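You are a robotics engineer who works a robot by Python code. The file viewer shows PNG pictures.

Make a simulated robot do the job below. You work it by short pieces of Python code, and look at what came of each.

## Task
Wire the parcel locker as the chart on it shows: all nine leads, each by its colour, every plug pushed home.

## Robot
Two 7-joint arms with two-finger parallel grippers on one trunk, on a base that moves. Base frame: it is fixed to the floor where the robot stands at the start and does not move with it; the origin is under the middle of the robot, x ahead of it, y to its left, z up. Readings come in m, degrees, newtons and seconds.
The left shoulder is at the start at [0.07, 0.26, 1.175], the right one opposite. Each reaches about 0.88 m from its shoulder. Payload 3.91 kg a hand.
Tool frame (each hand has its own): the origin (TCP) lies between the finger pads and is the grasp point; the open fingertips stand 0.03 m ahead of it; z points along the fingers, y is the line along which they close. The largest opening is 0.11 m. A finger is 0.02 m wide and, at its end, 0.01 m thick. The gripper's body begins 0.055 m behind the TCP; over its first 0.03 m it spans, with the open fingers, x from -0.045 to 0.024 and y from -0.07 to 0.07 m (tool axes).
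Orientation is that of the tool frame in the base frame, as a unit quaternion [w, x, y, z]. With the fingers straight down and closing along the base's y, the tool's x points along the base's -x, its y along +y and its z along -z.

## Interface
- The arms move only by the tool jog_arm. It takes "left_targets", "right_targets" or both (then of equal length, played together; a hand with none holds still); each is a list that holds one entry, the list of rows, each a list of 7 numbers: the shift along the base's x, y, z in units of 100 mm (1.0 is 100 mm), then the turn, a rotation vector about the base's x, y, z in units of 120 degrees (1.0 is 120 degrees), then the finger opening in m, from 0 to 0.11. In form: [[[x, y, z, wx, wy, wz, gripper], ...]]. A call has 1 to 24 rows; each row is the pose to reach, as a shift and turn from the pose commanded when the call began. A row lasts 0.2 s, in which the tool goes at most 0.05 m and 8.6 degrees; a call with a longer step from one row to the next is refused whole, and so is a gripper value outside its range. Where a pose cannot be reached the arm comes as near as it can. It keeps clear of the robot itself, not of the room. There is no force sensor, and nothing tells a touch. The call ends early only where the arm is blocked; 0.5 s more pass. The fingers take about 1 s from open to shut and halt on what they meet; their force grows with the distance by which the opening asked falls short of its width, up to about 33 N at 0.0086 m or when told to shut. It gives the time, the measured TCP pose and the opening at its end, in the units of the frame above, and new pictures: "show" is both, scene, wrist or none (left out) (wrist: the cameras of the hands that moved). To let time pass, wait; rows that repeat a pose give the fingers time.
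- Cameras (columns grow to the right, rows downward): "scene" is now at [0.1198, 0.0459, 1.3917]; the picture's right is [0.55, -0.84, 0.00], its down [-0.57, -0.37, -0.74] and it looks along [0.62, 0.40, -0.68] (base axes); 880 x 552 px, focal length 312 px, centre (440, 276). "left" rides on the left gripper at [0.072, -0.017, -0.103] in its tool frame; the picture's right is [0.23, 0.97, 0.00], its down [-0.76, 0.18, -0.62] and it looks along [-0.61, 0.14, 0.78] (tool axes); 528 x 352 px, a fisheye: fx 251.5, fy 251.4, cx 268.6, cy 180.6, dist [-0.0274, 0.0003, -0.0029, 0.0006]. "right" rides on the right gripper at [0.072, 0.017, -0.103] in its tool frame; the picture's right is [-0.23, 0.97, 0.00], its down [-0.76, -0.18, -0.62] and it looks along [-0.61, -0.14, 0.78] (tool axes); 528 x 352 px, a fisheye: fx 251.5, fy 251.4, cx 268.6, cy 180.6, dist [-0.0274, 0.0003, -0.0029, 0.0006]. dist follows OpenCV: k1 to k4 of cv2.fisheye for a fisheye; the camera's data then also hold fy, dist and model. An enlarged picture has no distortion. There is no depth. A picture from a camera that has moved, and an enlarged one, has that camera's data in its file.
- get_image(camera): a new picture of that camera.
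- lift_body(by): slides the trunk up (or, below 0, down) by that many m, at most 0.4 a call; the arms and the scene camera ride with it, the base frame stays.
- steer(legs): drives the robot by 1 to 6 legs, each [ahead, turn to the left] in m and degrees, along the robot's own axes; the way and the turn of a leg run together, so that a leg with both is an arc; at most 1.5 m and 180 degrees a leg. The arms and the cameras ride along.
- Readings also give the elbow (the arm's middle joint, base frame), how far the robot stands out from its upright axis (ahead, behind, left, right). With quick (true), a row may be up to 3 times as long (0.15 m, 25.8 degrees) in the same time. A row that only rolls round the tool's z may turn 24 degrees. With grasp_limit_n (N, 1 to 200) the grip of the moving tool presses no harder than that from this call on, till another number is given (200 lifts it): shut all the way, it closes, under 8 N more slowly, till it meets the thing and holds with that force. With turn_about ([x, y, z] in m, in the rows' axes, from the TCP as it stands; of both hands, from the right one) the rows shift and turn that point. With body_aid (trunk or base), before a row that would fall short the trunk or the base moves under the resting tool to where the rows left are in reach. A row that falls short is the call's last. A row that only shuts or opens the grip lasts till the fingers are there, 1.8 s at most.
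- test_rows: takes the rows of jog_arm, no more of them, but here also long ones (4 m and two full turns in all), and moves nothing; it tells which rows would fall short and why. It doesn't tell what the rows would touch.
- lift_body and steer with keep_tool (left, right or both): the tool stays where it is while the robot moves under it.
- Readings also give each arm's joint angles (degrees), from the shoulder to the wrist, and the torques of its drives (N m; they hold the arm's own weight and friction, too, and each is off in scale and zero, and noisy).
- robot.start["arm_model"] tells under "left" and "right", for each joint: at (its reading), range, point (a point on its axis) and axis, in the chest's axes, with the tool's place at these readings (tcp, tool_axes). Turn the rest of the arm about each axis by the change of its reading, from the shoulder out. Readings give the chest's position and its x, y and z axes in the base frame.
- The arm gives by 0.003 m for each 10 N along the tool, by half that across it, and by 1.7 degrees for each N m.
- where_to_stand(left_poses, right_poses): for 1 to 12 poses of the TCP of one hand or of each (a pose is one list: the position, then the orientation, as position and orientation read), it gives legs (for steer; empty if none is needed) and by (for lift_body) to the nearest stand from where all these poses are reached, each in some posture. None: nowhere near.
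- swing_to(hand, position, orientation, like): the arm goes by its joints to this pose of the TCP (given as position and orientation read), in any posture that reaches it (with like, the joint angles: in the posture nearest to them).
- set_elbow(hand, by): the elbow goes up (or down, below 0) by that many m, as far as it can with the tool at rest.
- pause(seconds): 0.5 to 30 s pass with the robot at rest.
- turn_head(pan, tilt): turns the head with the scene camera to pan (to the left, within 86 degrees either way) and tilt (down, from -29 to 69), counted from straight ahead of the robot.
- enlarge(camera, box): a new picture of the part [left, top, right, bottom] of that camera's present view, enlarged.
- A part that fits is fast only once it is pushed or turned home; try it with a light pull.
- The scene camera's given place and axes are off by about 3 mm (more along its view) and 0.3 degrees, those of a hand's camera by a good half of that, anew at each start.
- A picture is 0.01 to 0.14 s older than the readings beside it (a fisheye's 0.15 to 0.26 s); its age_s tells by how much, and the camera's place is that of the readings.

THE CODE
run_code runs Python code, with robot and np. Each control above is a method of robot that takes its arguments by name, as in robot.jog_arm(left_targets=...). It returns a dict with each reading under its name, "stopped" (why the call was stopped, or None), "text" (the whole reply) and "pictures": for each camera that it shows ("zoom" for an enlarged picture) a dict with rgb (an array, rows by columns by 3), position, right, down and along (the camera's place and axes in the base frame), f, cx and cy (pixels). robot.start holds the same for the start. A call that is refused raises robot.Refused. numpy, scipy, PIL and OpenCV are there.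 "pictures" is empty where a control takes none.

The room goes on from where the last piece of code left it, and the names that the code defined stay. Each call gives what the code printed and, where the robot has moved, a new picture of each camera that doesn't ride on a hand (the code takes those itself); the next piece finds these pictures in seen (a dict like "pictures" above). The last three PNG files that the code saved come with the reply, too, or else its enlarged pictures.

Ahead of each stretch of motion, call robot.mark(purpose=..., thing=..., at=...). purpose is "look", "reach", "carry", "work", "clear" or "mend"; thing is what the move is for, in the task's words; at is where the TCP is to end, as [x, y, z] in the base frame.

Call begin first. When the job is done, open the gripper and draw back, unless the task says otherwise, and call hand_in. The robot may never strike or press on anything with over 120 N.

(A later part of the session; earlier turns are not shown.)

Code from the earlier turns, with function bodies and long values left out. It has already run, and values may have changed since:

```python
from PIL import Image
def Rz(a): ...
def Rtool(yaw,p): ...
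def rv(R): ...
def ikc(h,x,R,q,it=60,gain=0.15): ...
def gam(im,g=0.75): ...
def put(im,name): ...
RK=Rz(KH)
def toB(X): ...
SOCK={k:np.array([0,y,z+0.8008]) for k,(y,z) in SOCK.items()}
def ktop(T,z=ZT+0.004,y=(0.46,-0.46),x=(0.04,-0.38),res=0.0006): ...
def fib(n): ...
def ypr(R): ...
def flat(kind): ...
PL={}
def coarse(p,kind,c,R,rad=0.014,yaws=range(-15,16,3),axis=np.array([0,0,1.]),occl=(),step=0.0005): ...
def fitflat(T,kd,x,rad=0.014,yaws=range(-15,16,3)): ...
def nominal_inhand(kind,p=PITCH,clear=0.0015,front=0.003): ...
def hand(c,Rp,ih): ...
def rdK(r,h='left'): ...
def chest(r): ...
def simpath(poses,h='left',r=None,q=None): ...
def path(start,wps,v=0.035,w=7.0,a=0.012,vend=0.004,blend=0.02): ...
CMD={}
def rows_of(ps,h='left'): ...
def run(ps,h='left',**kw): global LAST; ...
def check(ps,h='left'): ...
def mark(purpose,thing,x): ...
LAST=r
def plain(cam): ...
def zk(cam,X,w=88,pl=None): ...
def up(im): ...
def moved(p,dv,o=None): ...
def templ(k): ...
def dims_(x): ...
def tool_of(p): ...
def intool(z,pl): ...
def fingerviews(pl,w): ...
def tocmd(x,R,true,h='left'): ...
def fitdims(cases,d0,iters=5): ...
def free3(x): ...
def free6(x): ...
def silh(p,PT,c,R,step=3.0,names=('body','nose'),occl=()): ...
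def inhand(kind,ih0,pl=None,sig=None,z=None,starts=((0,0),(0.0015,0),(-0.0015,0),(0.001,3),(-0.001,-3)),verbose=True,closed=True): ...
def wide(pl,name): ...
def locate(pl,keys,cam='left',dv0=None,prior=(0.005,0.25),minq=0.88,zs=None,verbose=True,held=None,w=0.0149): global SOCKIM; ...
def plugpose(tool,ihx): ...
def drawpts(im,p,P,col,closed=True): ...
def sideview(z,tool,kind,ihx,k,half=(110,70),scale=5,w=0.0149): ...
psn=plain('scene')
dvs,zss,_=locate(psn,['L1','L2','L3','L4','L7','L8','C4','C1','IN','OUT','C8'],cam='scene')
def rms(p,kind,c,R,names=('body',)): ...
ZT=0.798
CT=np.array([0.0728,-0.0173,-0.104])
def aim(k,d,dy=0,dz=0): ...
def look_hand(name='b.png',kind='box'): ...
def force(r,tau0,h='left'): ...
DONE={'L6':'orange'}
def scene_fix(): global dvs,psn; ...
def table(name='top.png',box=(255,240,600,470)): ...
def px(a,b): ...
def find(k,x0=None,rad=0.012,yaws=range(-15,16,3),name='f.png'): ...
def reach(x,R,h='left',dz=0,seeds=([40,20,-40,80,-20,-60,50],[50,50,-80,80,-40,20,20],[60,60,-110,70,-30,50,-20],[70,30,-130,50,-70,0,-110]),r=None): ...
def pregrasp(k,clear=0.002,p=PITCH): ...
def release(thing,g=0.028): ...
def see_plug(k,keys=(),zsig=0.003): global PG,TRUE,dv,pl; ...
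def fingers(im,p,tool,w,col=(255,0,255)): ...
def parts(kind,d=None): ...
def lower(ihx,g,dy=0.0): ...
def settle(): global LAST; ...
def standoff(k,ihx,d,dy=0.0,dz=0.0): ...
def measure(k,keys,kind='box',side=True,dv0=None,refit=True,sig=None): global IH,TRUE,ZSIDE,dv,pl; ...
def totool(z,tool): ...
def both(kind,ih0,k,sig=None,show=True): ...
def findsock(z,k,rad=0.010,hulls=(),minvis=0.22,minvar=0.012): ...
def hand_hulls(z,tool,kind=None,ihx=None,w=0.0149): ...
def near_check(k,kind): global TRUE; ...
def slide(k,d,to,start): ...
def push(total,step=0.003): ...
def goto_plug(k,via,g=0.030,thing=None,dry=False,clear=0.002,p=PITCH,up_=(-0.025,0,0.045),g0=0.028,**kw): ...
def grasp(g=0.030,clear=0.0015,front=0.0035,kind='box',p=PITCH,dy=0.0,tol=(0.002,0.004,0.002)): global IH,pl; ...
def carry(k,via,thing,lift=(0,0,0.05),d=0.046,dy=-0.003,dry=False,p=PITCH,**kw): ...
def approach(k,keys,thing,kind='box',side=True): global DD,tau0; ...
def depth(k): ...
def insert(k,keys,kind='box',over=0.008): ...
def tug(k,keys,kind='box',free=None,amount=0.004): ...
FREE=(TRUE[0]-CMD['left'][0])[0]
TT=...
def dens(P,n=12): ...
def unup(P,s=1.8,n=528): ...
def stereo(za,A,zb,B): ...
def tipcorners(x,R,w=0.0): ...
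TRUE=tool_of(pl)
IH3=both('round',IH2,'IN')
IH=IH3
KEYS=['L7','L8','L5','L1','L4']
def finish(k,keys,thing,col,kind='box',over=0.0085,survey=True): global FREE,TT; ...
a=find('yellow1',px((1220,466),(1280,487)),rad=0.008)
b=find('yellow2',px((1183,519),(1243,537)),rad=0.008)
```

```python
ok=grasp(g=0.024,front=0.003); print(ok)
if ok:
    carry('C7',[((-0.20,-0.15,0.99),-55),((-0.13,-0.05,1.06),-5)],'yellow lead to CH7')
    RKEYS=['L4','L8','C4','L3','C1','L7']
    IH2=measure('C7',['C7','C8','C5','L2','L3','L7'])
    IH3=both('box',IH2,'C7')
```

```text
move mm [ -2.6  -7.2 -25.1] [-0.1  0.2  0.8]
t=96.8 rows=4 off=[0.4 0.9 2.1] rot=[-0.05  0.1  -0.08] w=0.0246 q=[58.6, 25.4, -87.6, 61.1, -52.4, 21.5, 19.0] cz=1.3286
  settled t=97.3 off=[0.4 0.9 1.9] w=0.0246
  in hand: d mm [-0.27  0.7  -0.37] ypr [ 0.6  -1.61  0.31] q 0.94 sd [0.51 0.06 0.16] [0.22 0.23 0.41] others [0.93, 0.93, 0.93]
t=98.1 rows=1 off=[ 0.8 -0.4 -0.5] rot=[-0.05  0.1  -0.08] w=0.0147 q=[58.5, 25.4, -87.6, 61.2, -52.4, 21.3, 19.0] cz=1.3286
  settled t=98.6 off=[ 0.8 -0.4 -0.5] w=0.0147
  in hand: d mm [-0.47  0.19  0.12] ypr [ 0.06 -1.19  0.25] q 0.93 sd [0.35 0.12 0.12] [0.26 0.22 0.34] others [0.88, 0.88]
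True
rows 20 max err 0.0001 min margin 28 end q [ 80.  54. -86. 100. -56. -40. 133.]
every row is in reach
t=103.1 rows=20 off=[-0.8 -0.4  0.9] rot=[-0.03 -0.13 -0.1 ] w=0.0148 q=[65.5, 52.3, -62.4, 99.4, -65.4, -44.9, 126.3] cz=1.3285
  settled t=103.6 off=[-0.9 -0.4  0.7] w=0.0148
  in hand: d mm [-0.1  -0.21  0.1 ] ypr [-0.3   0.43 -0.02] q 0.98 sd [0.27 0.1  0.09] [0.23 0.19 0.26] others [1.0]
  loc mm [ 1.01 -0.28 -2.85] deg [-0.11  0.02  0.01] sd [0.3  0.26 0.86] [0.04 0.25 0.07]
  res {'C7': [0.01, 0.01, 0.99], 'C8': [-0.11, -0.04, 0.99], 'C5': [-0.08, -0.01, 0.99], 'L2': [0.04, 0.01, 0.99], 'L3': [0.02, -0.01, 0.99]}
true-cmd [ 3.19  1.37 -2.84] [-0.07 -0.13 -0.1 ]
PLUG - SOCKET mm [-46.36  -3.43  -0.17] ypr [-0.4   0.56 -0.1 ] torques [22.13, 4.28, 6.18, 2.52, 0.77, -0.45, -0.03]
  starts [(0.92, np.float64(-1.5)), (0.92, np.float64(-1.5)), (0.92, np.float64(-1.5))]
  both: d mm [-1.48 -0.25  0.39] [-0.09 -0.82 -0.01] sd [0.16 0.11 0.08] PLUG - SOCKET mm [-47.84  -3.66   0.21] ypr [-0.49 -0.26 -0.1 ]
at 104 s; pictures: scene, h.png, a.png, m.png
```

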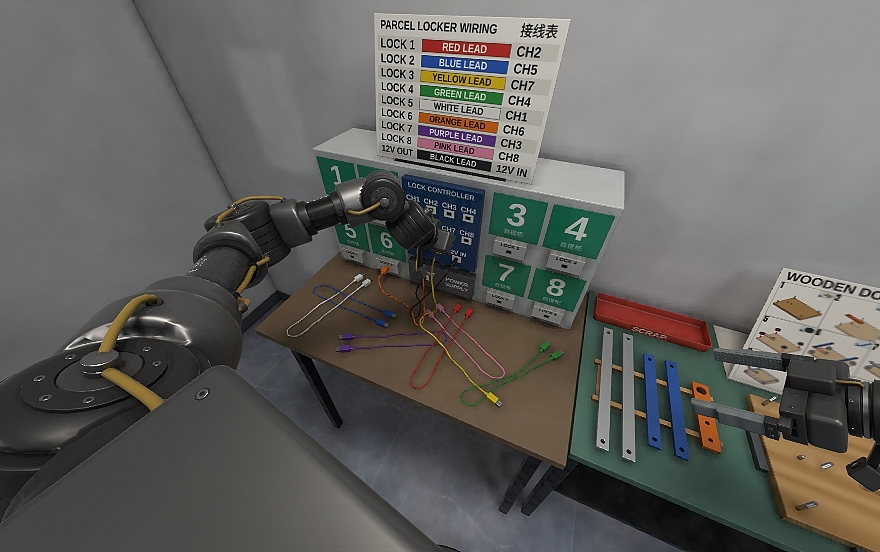

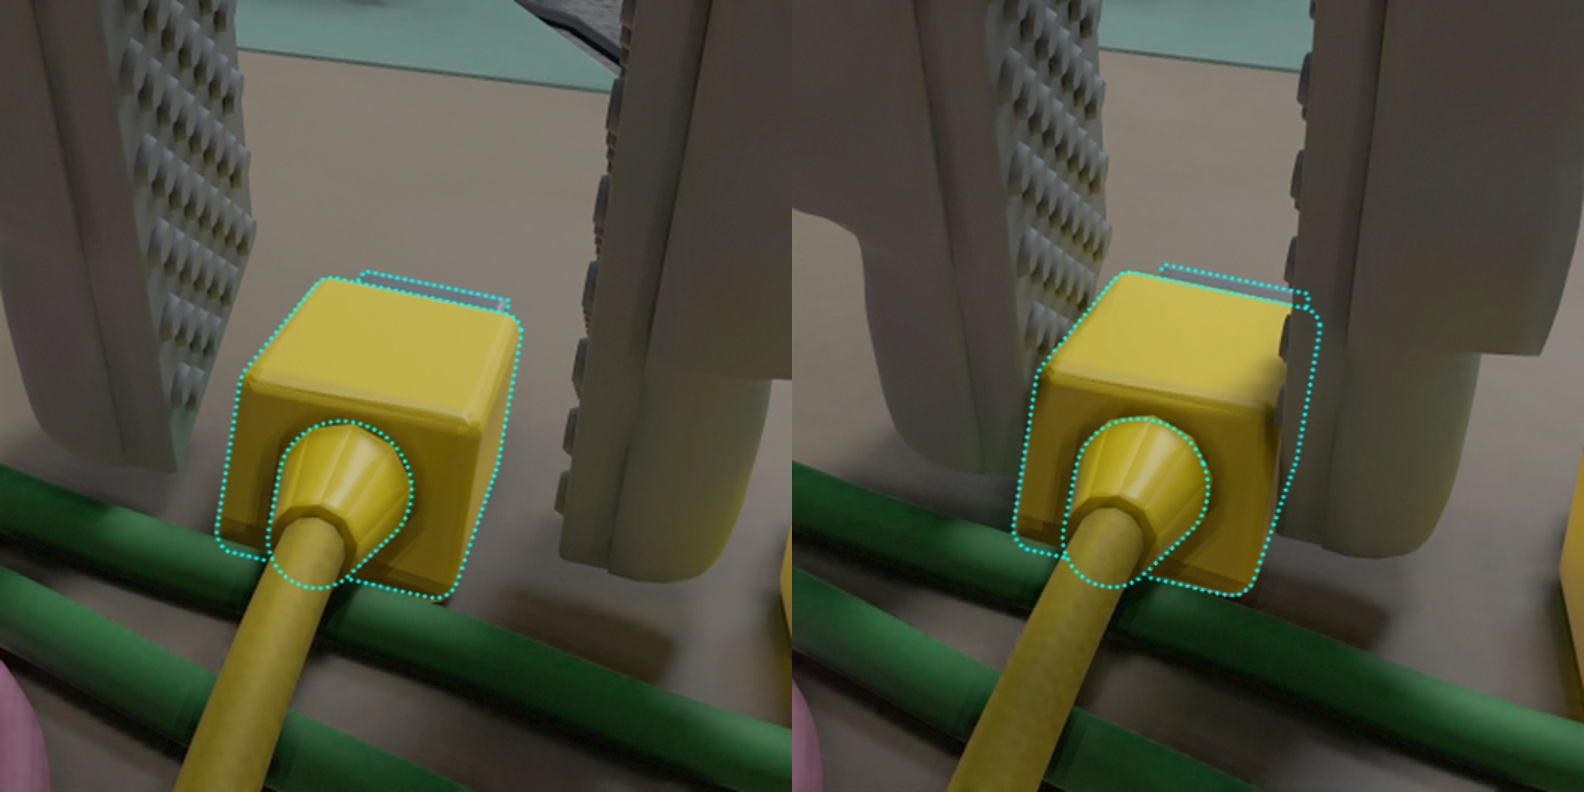

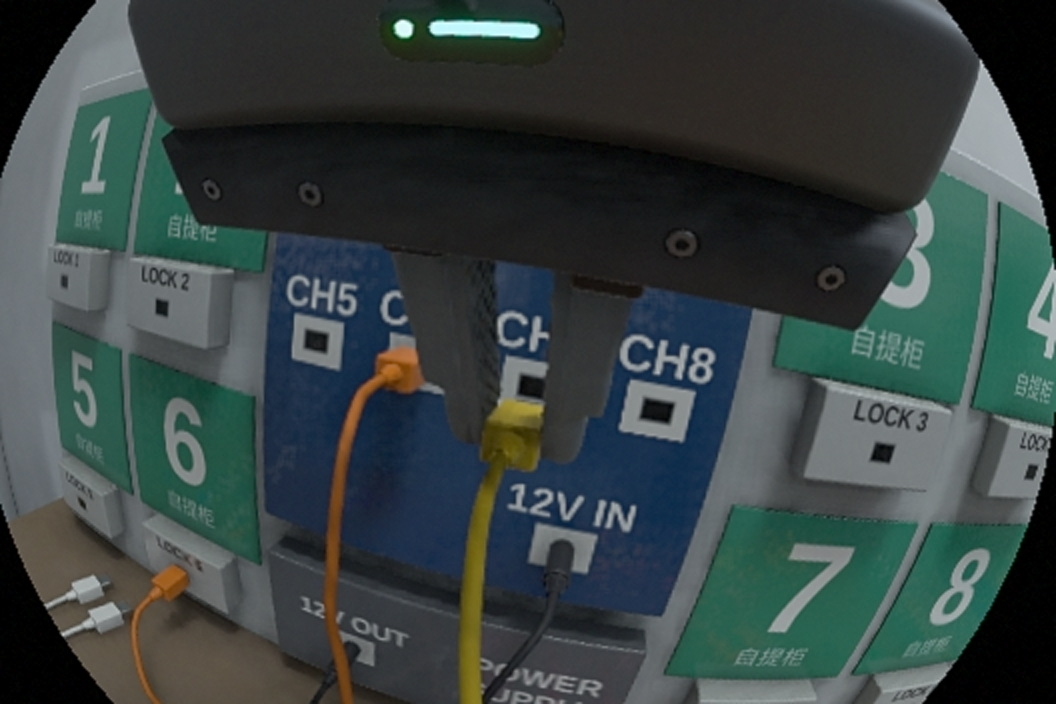

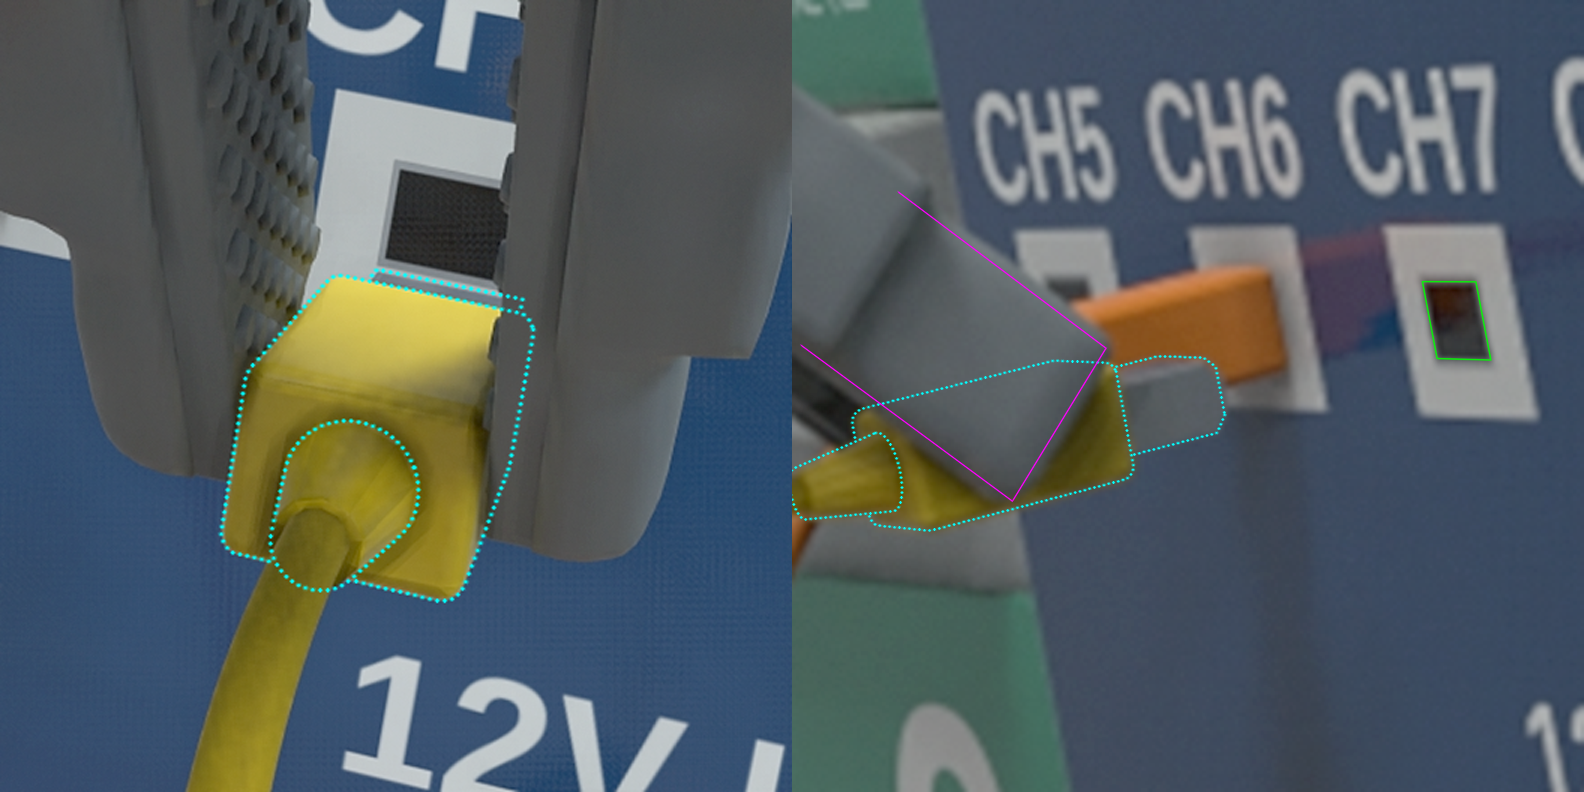

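```python
IH=IH3; KEYS=['C8','C5','L2','L3']
finish('C7',KEYS,'yellow plug into CH7','yellow')
```

```text
t=104.9 rows=5 off=[ 0.2 -0.9  0.6] rot=[-0.04  0.22 -0.19] w=0.0148 q=[66.5, 49.8, -62.2, 91.3, -61.6, -43.1, 119.6] cz=1.3285
  settled t=105.4 off=[ 0.  -0.7  0.5] w=0.0148
  loc mm [-0.17 -0.15 -2.91] deg [-0.13  0.02  0.02] sd [0.29 0.26 0.73] [0.04 0.25 0.07]
  res {'C8': [-0.0, -0.01, 0.99], 'C5': [0.02, 0.02, 0.99], 'L2': [-0.04, 0.04, 0.99], 'L3': [0.03, 0.05, 0.99]}
true-cmd [ 3.31  1.4  -2.09] [-0.17  0.13 -0.2 ]
PLUG - SOCKET mm [-15.99  -0.05   0.61] ypr [-0.1  -0.27 -0.1 ] torques [22.97, 4.47, 6.21, 2.71, 0.83, -0.41, -0.04]
  socket seen at [0.   0.03 0.04] match 0.98
t=107.6 rows=9 off=[-8.3 -0.3  1.6] rot=[ 0.14  0.73 -0.31] w=0.0147 q=[67.3, 47.7, -62.3, 85.6, -59.5, -41.6, 114.9] cz=1.3286
  settled t=108.1 off=[-8.3 -0.4  1.7] w=0.0147
push N [15.8  2.1 -0.6]
  loc mm [ 1.28  0.7  -1.9 ] deg [-0.01  0.01  0.11] sd [0.28 0.22 0.66] [0.04 0.25 0.06]
  res {'C8': [-0.0, -0.01, 0.99], 'C5': [0.03, 0.03, 0.99], 'L2': [-0.07, 0.02, 0.99], 'L3': [0.01, 0.06, 0.99]}
true-cmd [-4.77  1.5  -1.67] [ 0.1   0.73 -0.5 ]
PLUG - SOCKET mm [0.18 0.08 0.16] ypr [-0.3  -0.59  0.27] torques [30.21, 3.77, 8.18, -0.46, 2.86, -1.82, -0.04]
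t=108.9 rows=3 off=[ 4.4 -1.9  0.7] rot=[-0.04 -0.24 -0.35] w=0.0147 q=[67.6, 49.0, -63.8, 88.3, -58.6, -42.4, 116.8] cz=1.3278
  settled t=109.4 off=[ 4.4 -1.9  0.7] w=0.0147
push N [-4.4 -1.2  0.1]
  loc mm [ 1.01 -0.83 -2.02] deg [-0.05  0.01 -0.07] sd [0.27 0.22 0.66] [0.04 0.25 0.06]
  res {'C8': [-0.0, -0.01, 0.99], 'C5': [0.0, -0.01, 0.99], 'L2': [-0.0, 0.05, 0.99], 'L3': [0.03, 0.06, 0.99]}
true-cmd [ 6.82  1.44 -2.23] [-0.1  -0.19 -0.25]
PLUG - SOCKET mm [0.06 0.07 0.06] ypr [-0.05  0.33  0.07] torques [21.88, 3.6, 5.58, 3.69, 0.28, 0.15, -0.1]
moved in the pull mm -0.12
at 109 s; pictures: scene, n.png, m.png, top.png
```

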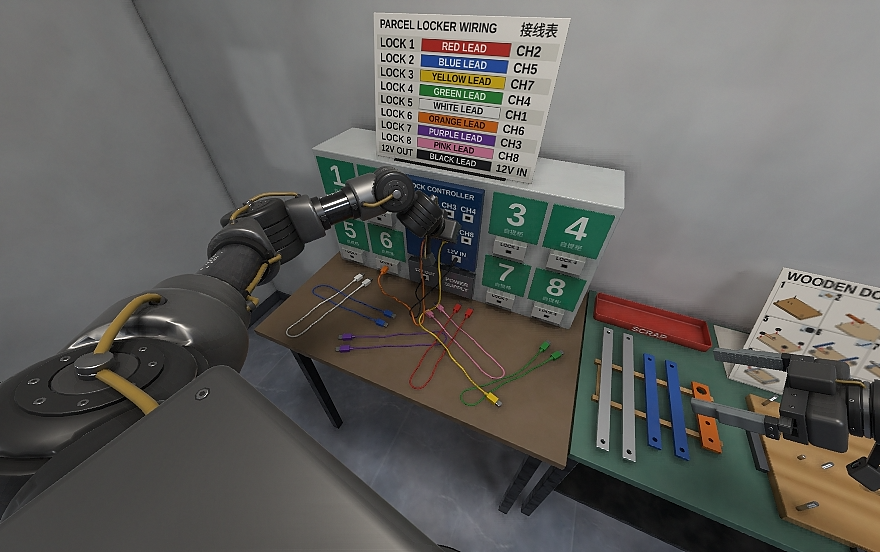

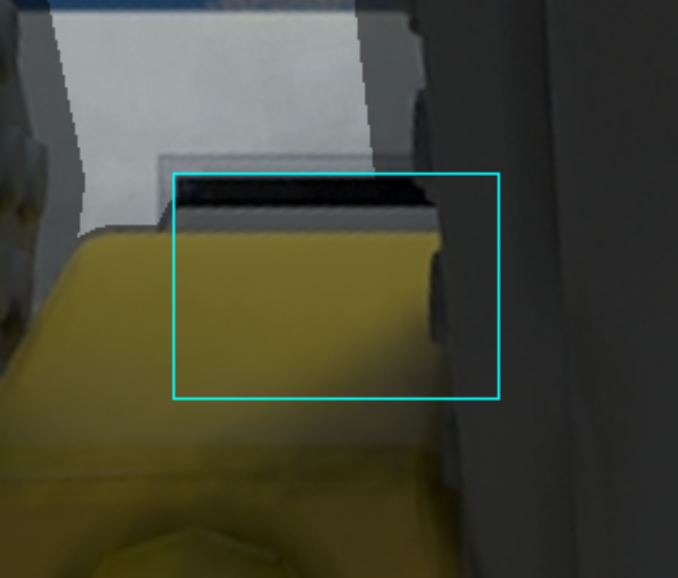

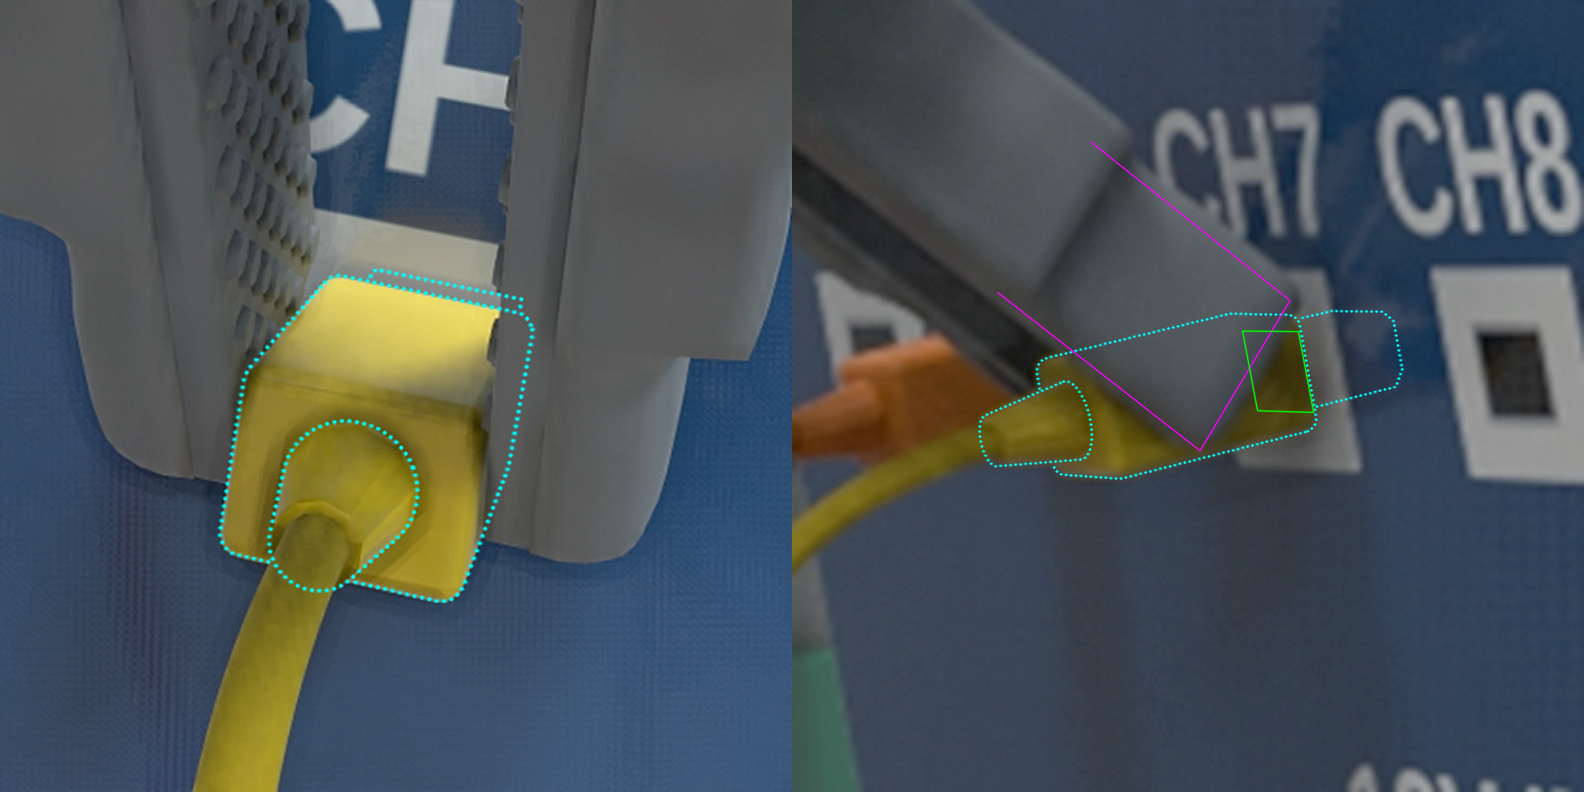

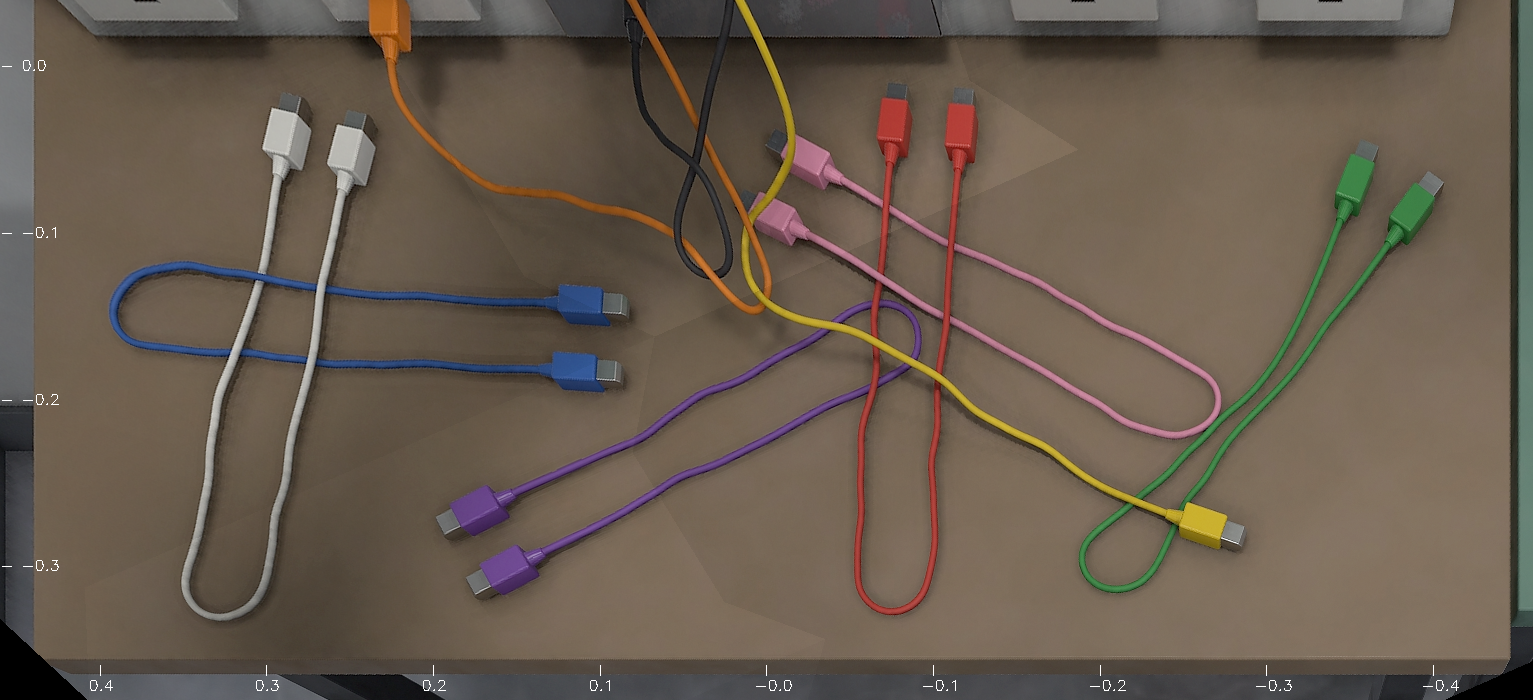

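```python
for k in ('blue1','blue2','white1','white2','red1','red2','pink1','pink2','purple1','purple2','green1'):
    z=moved(zk('scene',flat('box')(PL[k])[0],120,psn),dvs); PL[k],q,im=fitflat([z],'box',PL[k],0.006,range(-4,5,2)); print(k,PL[k],round(q,2))
ih=nominal_inhand('box',front=0.0045)
TG={k:hand(*flat('box')(PL[k]),ih) for k in ('blue1','blue2','white1','white2','yellow2','red1','pink1','pink2','purple1','purple2','green2')}
TG.update({k:hand(SOCK[k]-[0.0,0,0],np.eye(3),ih) for k in ('L1','L2','L5','L4','L8','C1','C4','C8')})
TG['C4far']=hand(SOCK['C4']-[0.09,0,0],np.eye(3),ih)
def reach2(x,R,ahead,turn,cz,h='left',seeds=([40,20,-40,80,-20,-60,50],[50,50,-80,80,-40,20,20],[70,30,-130,50,-70,0,-110])):
    a=np.radians(turn/2); c=np.array([ahead*np.cos(a),ahead*np.sin(a),cz]); Rc=Rz(turn); best=0
    for s in seeds:
        q,e,m=ikc(h,Rc.T@(toB(x)-c),Rc.T@RK@R,np.radians(s),it=40)
        if e<1e-3: best=max(best,round(m))
    return best
print(list(TG))
for ahead,turn,cz in ((0.06,0,1.33),(0.08,0,1.33),(0.10,0,1.33),(0.08,0,1.29),(0.10,8,1.33),(0.12,12,1.33),(0.12,0,1.37)):
    print(ahead,turn,cz,[reach2(x,R,ahead,turn,cz) for x,R in TG.values()])
```

```text
blue1 [ -0.1439   0.0966 -94.1902] 0.89
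blue2 [ -0.184    0.0998 -94.1914] 0.78
white1 [ -0.0308   0.2849 -13.6765] 0.91
white2 [ -0.0406   0.2459 -15.0723] 0.79
red1 [-0.0237 -0.0781 -6.8074] 0.8
red2 [-0.0268 -0.118  -5.3119] 0.85
pink1 [-0.0854  0.0062 63.6314] 0.68
pink2 [-0.0506 -0.0134 61.7433] 0.79
purple1 [ -0.2722   0.1838 118.0553] 0.9
purple2 [ -0.3079   0.1657 118.5476] 0.91
green1 [ -0.059  -0.357 -21.444] 0.85
['blue1', 'blue2', 'white1', 'white2', 'yellow2', 'red1', 'pink1', 'pink2', 'purple1', 'purple2', 'green2', 'L1', 'L2', 'L5', 'L4', 'L8', 'C1', 'C4', 'C8', 'C4far']
0.06 0 1.33 [22, 32, 23, 42, 43, 61, 22, 26, 9, 9, 34, 40, 38, 21, 23, 32, 26, 20, 24, 2]
0.08 0 1.33 [27, 37, 33, 47, 43, 58, 20, 24, 9, 9, 35, 40, 39, 31, 20, 33, 26, 16, 23, 0]
0.1 0 1.33 [31, 41, 39, 52, 44, 54, 18, 21, 9, 9, 36, 42, 40, 38, 17, 35, 25, 12, 21, 0]
0.08 0 1.29 [30, 39, 44, 57, 42, 52, 14, 17, 7, 7, 36, 35, 33, 41, 15, 34, 22, 14, 19, 0]
0.1 8 1.33 [23, 33, 32, 47, 42, 55, 20, 25, 8, 8, 27, 39, 37, 31, 21, 25, 27, 16, 23, 1]
0.12 12 1.33 [23, 33, 36, 49, 41, 52, 20, 24, 7, 7, 24, 39, 37, 34, 17, 21, 27, 15, 22, 1]
0.12 0 1.37 [31, 41, 30, 46, 45, 58, 23, 26, 11, 11, 35, 49, 48, 32, 20, 35, 29, 12, 24, 6]
at 109 s; pictures: 712_zoom.png, 713_zoom.png, 714_zoom.png
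```

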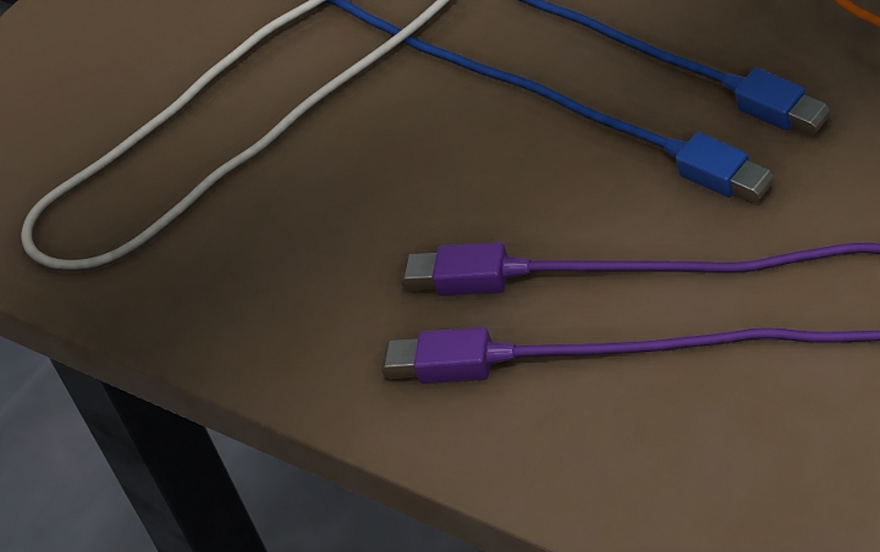

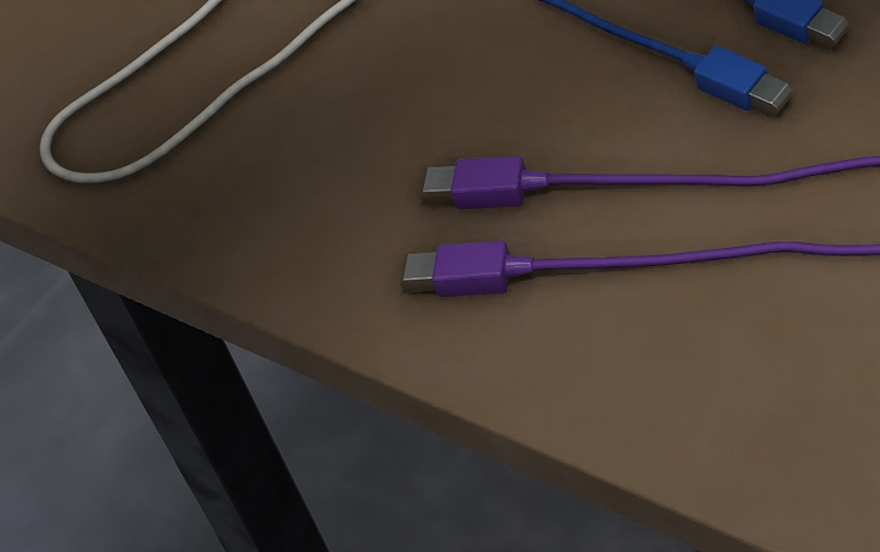

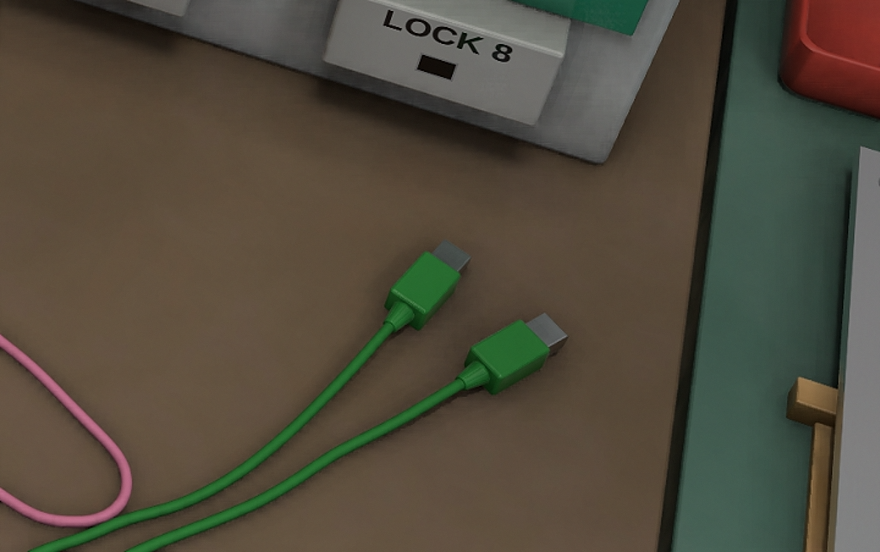

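```python
release('yellow lead at CH7')
x0,R0_,_=CMD['left']
xv=np.array([-0.20,0.235,0.97]); Rv=Rtool(-14,42)
ps=path((x0,R0_,0.028),[(x0+[-0.03,0,0.04],R0_,0.028),(np.array([-0.14,0.08,1.07]),Rtool(-8,45),0.027),(xv,Rv,0.027)],blend=0.04,v=0.04,w=8.0); check(ps)
mark('reach','white lead',pregrasp('white1')[2]); run(ps)
xb,Rb=rdK(LAST); hb=np.array(LAST['robot x, y, heading'])
r=robot.steer(legs=[[0.07,0]]); LAST=r; print(r['text'])
xa,Ra=rdK(r); CMD['left']=(xv+(xa-xb),Ra@Rb.T@Rv,0.027); print(CMD['left'][0],np.degrees(rv(Ra@Rb.T)))
settle()
psn=plain('scene'); dvs,_,_=locate(psn,['L1','L3','L4','L7','L8','C4','C1','C8'],cam='scene')
pr=plain('right'); dvr,_,_=locate(pr,['L3','L4','L7','L8','C4','C1','C8'],cam='right'); wide(pr,'a.png')
pl=plain('left'); dv,_,_=locate(pl,['L5','L2','L1','C5'],w=0.027); TRUE=tool_of(moved(pl,dv)); print('true-cmd',(TRUE[0]-CMD['left'][0])*1000,np.degrees(rv(TRUE[1]@CMD['left'][1].T))); wide(pl,'b.png')
```

```text
t=110.3 rows=1 off=[0.7 0.3 0.3] rot=[-0.13 -0.34 -0.15] w=0.0277 q=[67.4, 49.3, -63.8, 88.8, -58.5, -42.4, 117.0] cz=1.3281
rows 14 max err 0.0001 min margin 24 end q [ 19.  86. -50.  92. -18.  -2.  86.]
every row is in reach
t=113.5 rows=14 off=[0.6 0.4 1.4] rot=[ 0.27 -0.19  0.14] w=0.0277 q=[34.7, 86.8, -67.1, 91.8, -15.4, -2.1, 86.6] cz=1.3282
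time_s: 115.2
left_position: [0.5528, 0.6326, 0.9716]
left_orientation: [0.359, 0.036, 0.932, -0.014]
left_gripper_width: 0.0277
left_joint angles: [34.9, 86.7, -67.0, 91.5, -16.1, -1.7, 86.8]
left_joint torques: [9.65, 14.13, 5.84, 0.35, 1.14, 0.03, -0.01]
left_elbow: [0.1756, 0.6346, 1.2948]
right_position: [0.605, -0.1865, 1.131]
right_orientation: [0.362, -0.553, 0.693, 0.288]
right_gripper_width: 0.1101
right_joint angles: [78.6, 55.5, -81.5, 108.8, -40.4, 15.9, 70.3]
right_joint torques: [19.19, 1.94, 9.61, 1.17, 1.22, 0.16, 0.04]
right_elbow: [0.3738, -0.5538, 1.2871]
trunk travel left (down, up): [-0.838, 0.102]
robot x, y, heading: [0.0686, -0.0038, -0.0]
stands out: [0.605, 0.284, 0.695, 0.628]
chest position: [0.0667, -0.0003, 1.3282]
chest axes: [[1.0, -0.0008, 0.0024], [0.0008, 1.0, 0.0], [-0.0024, 0.0, 1.0]]
head pan, tilt: [33.3, 42.5]
[-0.1329  0.2241  0.9702] [-0.3142  0.0655 -0.1235]
  settled t=115.7 off=[ 2.6 -0.3  0.6] w=0.0277
  loc mm [ 1.77 -0.64 -2.45] deg [-0.02 -0.02  0.05] sd [1.6  1.42 1.41] [0.07 0.13 0.09]
  res {'L1': [-0.08, 0.11, 0.99], 'L3': [-0.0, -0.09, 0.99], 'L4': [0.03, 0.08, 0.99], 'L7': [-0.02, 0.04, 0.99], 'L8': [-0.07, -0.2, 0.99], 'C4': [-0.01, 0.11, 0.99], 'C1': [0.08, -0.15, 0.99], 'C8': [0.02, 0.07, 0.99]}
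  skip C4 0
  skip C1 0
  skip C8 0
  loc mm [ 3.91  0.24 -1.45] deg [ 0.12  0.16 -0.07] sd [1.4  1.08 1.24] [0.12 0.13 0.14]
  res {'L3': [0.18, 0.01, 0.99], 'L4': [0.08, 0.0, 1.0], 'L7': [-0.2, 0.02, 0.98], 'L8': [-0.07, 0.03, 0.99]}
  skip L2 0
  skip L1 0.52
  skip C5 0
  loc mm [-0.87 -0.17 -1.62] deg [-0.01  0.02  0.  ] sd [4.18 2.01 2.64] [0.25 0.24 0.24]
  res {'L5': [-0.0, 0.0, 0.99]}
true-cmd [ 3.6597 -0.0455 -2.3399] [ 0.1633  0.0561 -0.0595]
at 116 s; pictures: scene, a.png, b.png
```

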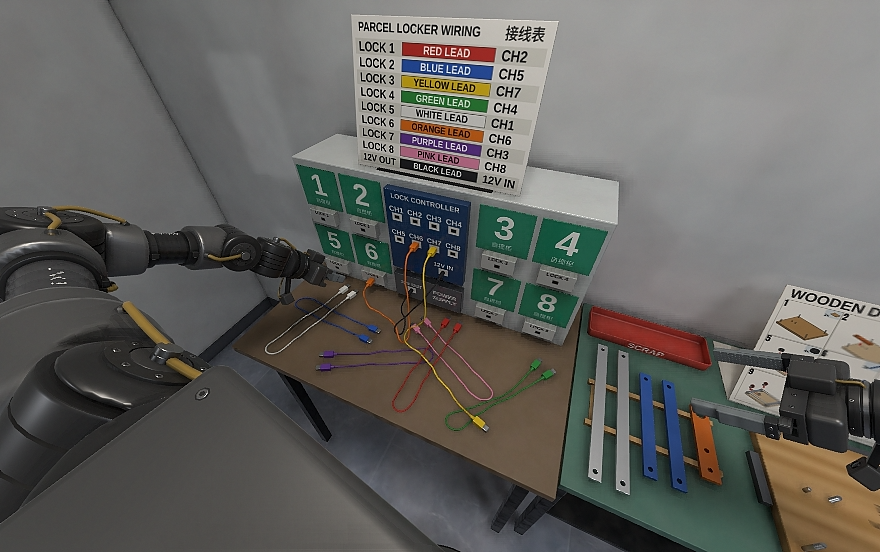

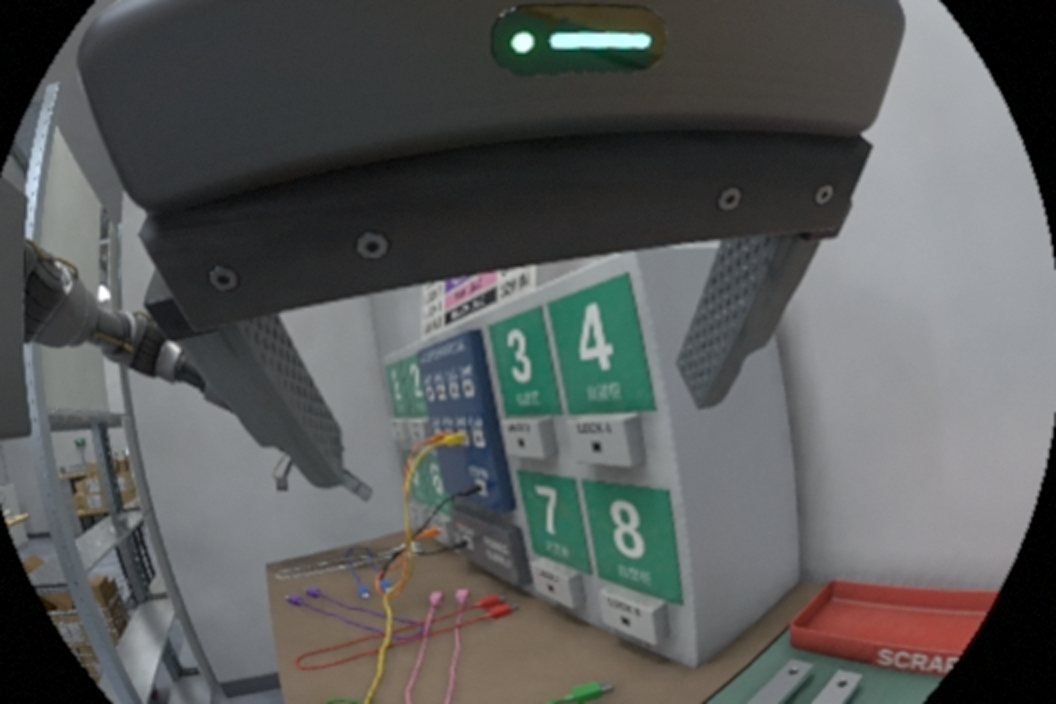

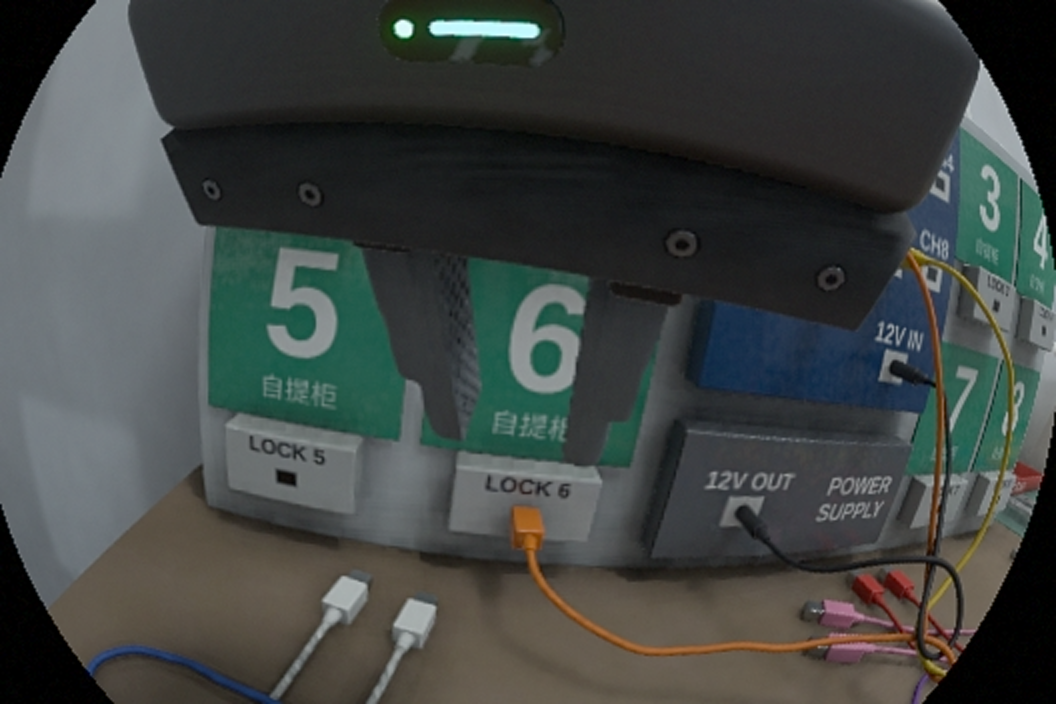

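```python
import inspect
TT=table(box=(228,250,590,505))
wide(plain('scene'),'s.png')
```

```text
at 116 s; pictures: top.png, s.png
```

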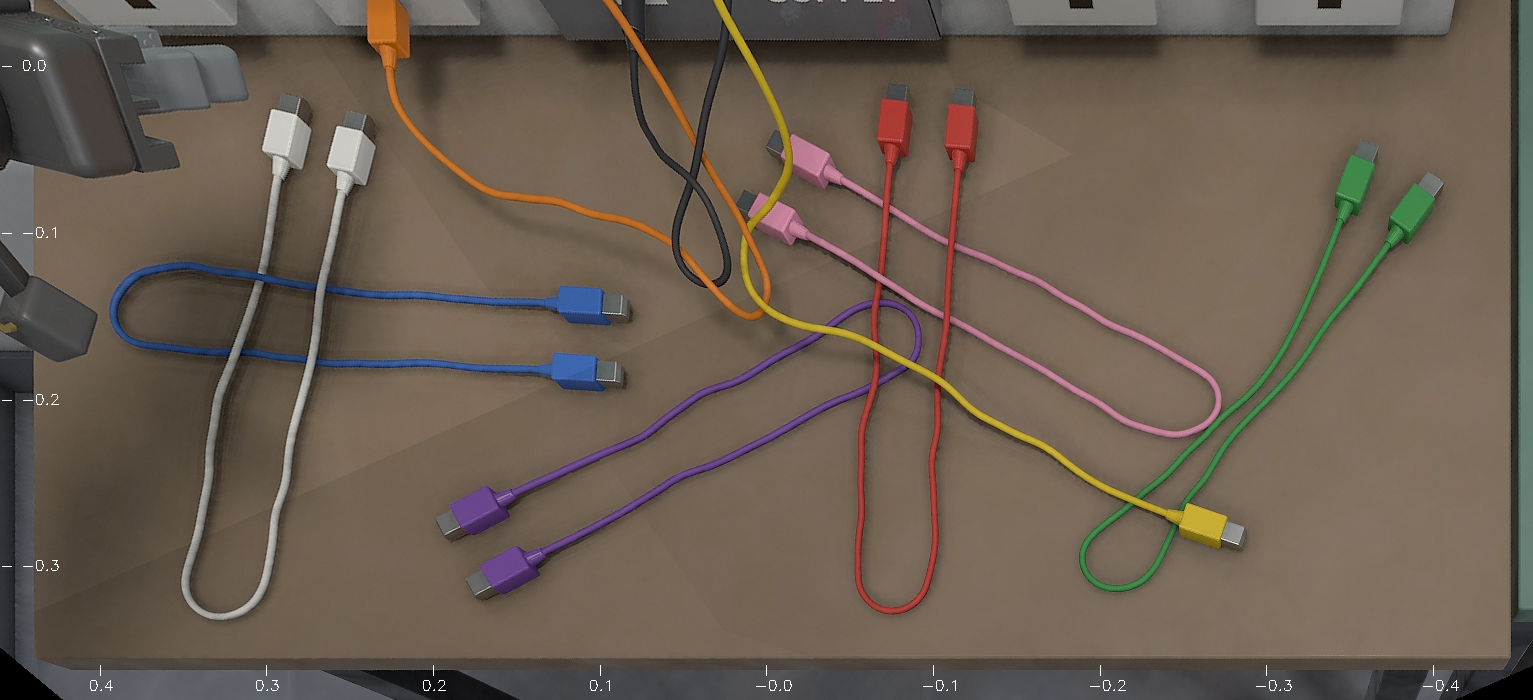

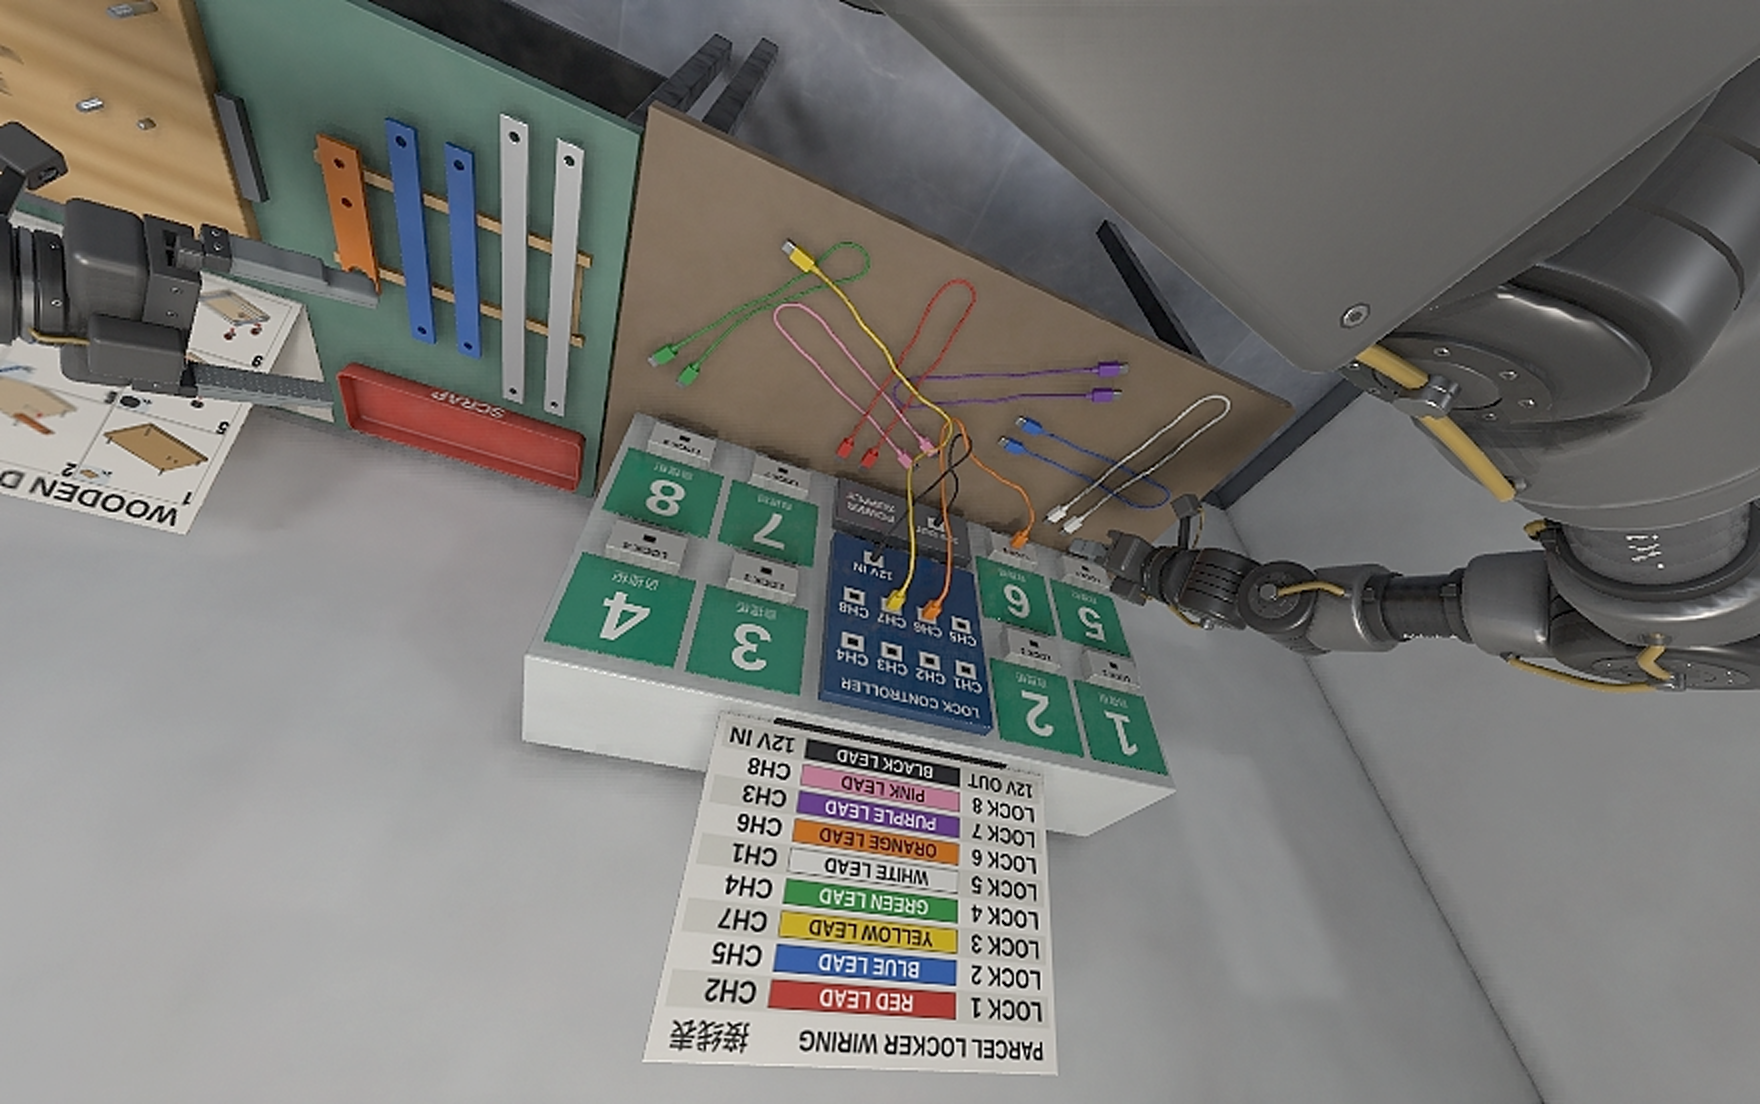

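```python
im1=find('white1'); im2=find('white2'); put(np.hstack([im1,im2]),'f.png')
xp,Rp,xg=pregrasp('white1'); print(xp,xg,CMD['left'][0])
ps=path(CMD['left'],[(xp,Rp,0.030)],v=0.035); check(ps)
for x,R,g in ps: print(x,(x+R@CT).round(3),g)
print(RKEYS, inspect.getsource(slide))
```

```text
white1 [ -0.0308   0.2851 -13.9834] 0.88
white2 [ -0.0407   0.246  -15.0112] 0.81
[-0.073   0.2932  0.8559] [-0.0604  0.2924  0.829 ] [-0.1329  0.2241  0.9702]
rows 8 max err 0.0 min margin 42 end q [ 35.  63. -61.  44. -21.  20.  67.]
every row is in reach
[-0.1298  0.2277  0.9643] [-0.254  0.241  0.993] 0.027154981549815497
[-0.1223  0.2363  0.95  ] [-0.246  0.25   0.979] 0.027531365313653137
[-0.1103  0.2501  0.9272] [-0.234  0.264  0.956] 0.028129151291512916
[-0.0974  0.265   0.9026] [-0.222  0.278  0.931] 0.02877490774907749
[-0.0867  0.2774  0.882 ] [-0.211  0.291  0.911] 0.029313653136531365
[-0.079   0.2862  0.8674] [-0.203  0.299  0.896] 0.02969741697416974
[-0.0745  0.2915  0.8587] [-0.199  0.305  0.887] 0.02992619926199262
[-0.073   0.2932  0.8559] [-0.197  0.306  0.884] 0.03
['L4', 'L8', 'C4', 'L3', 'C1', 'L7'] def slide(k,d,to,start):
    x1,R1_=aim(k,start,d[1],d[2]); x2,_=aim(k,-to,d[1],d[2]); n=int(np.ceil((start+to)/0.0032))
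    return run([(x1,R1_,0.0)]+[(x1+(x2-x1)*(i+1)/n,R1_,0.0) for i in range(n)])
at 116 s; pictures: scene, f.png
```

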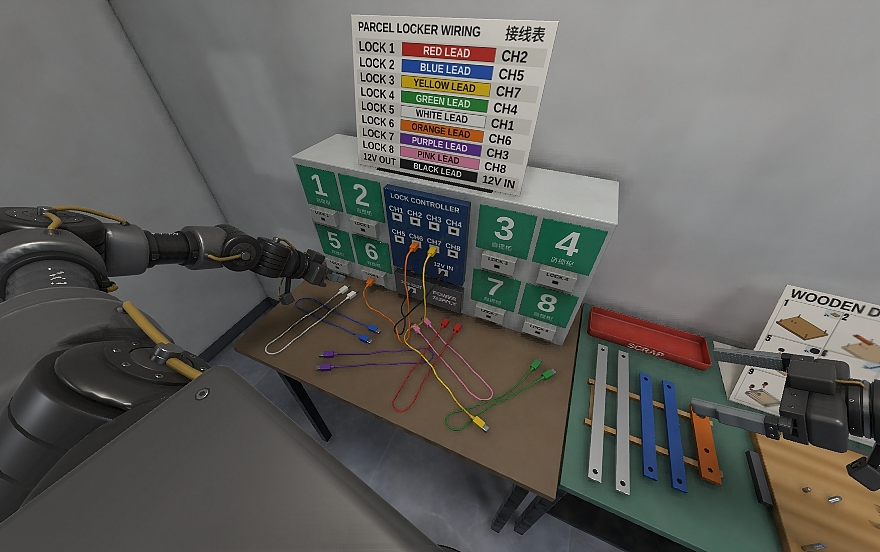

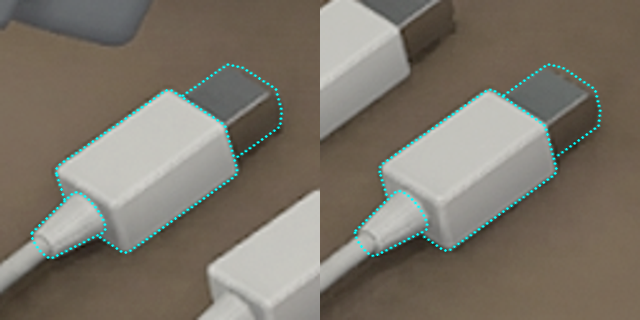

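```python
RKEYS=['L4','L8','L3','L7']
mark('reach','white lead',xg); run(ps); settle()
zg=see_plug('white1')
```

```text
t=117.8 rows=8 off=[ 1.2 -1.   1.1] rot=[ 0.09 -0.    0.04] w=0.0288 q=[38.2, 64.0, -69.2, 44.8, -16.4, 20.4, 72.3] cz=1.3267
  settled t=118.3 off=[ 1.5 -1.2  0.7] w=0.0288
white1 [ -0.0316   0.2844   0.8072 -13.3835] q 0.98 sd [0.0003 0.0001 0.0002] scene [ -0.0308   0.2851 -13.9834] | free [ -0.0314   0.2844   0.8072 -13.456    0.3496  -0.0136] 1.0
at 118 s; pictures: scene, g.png
```

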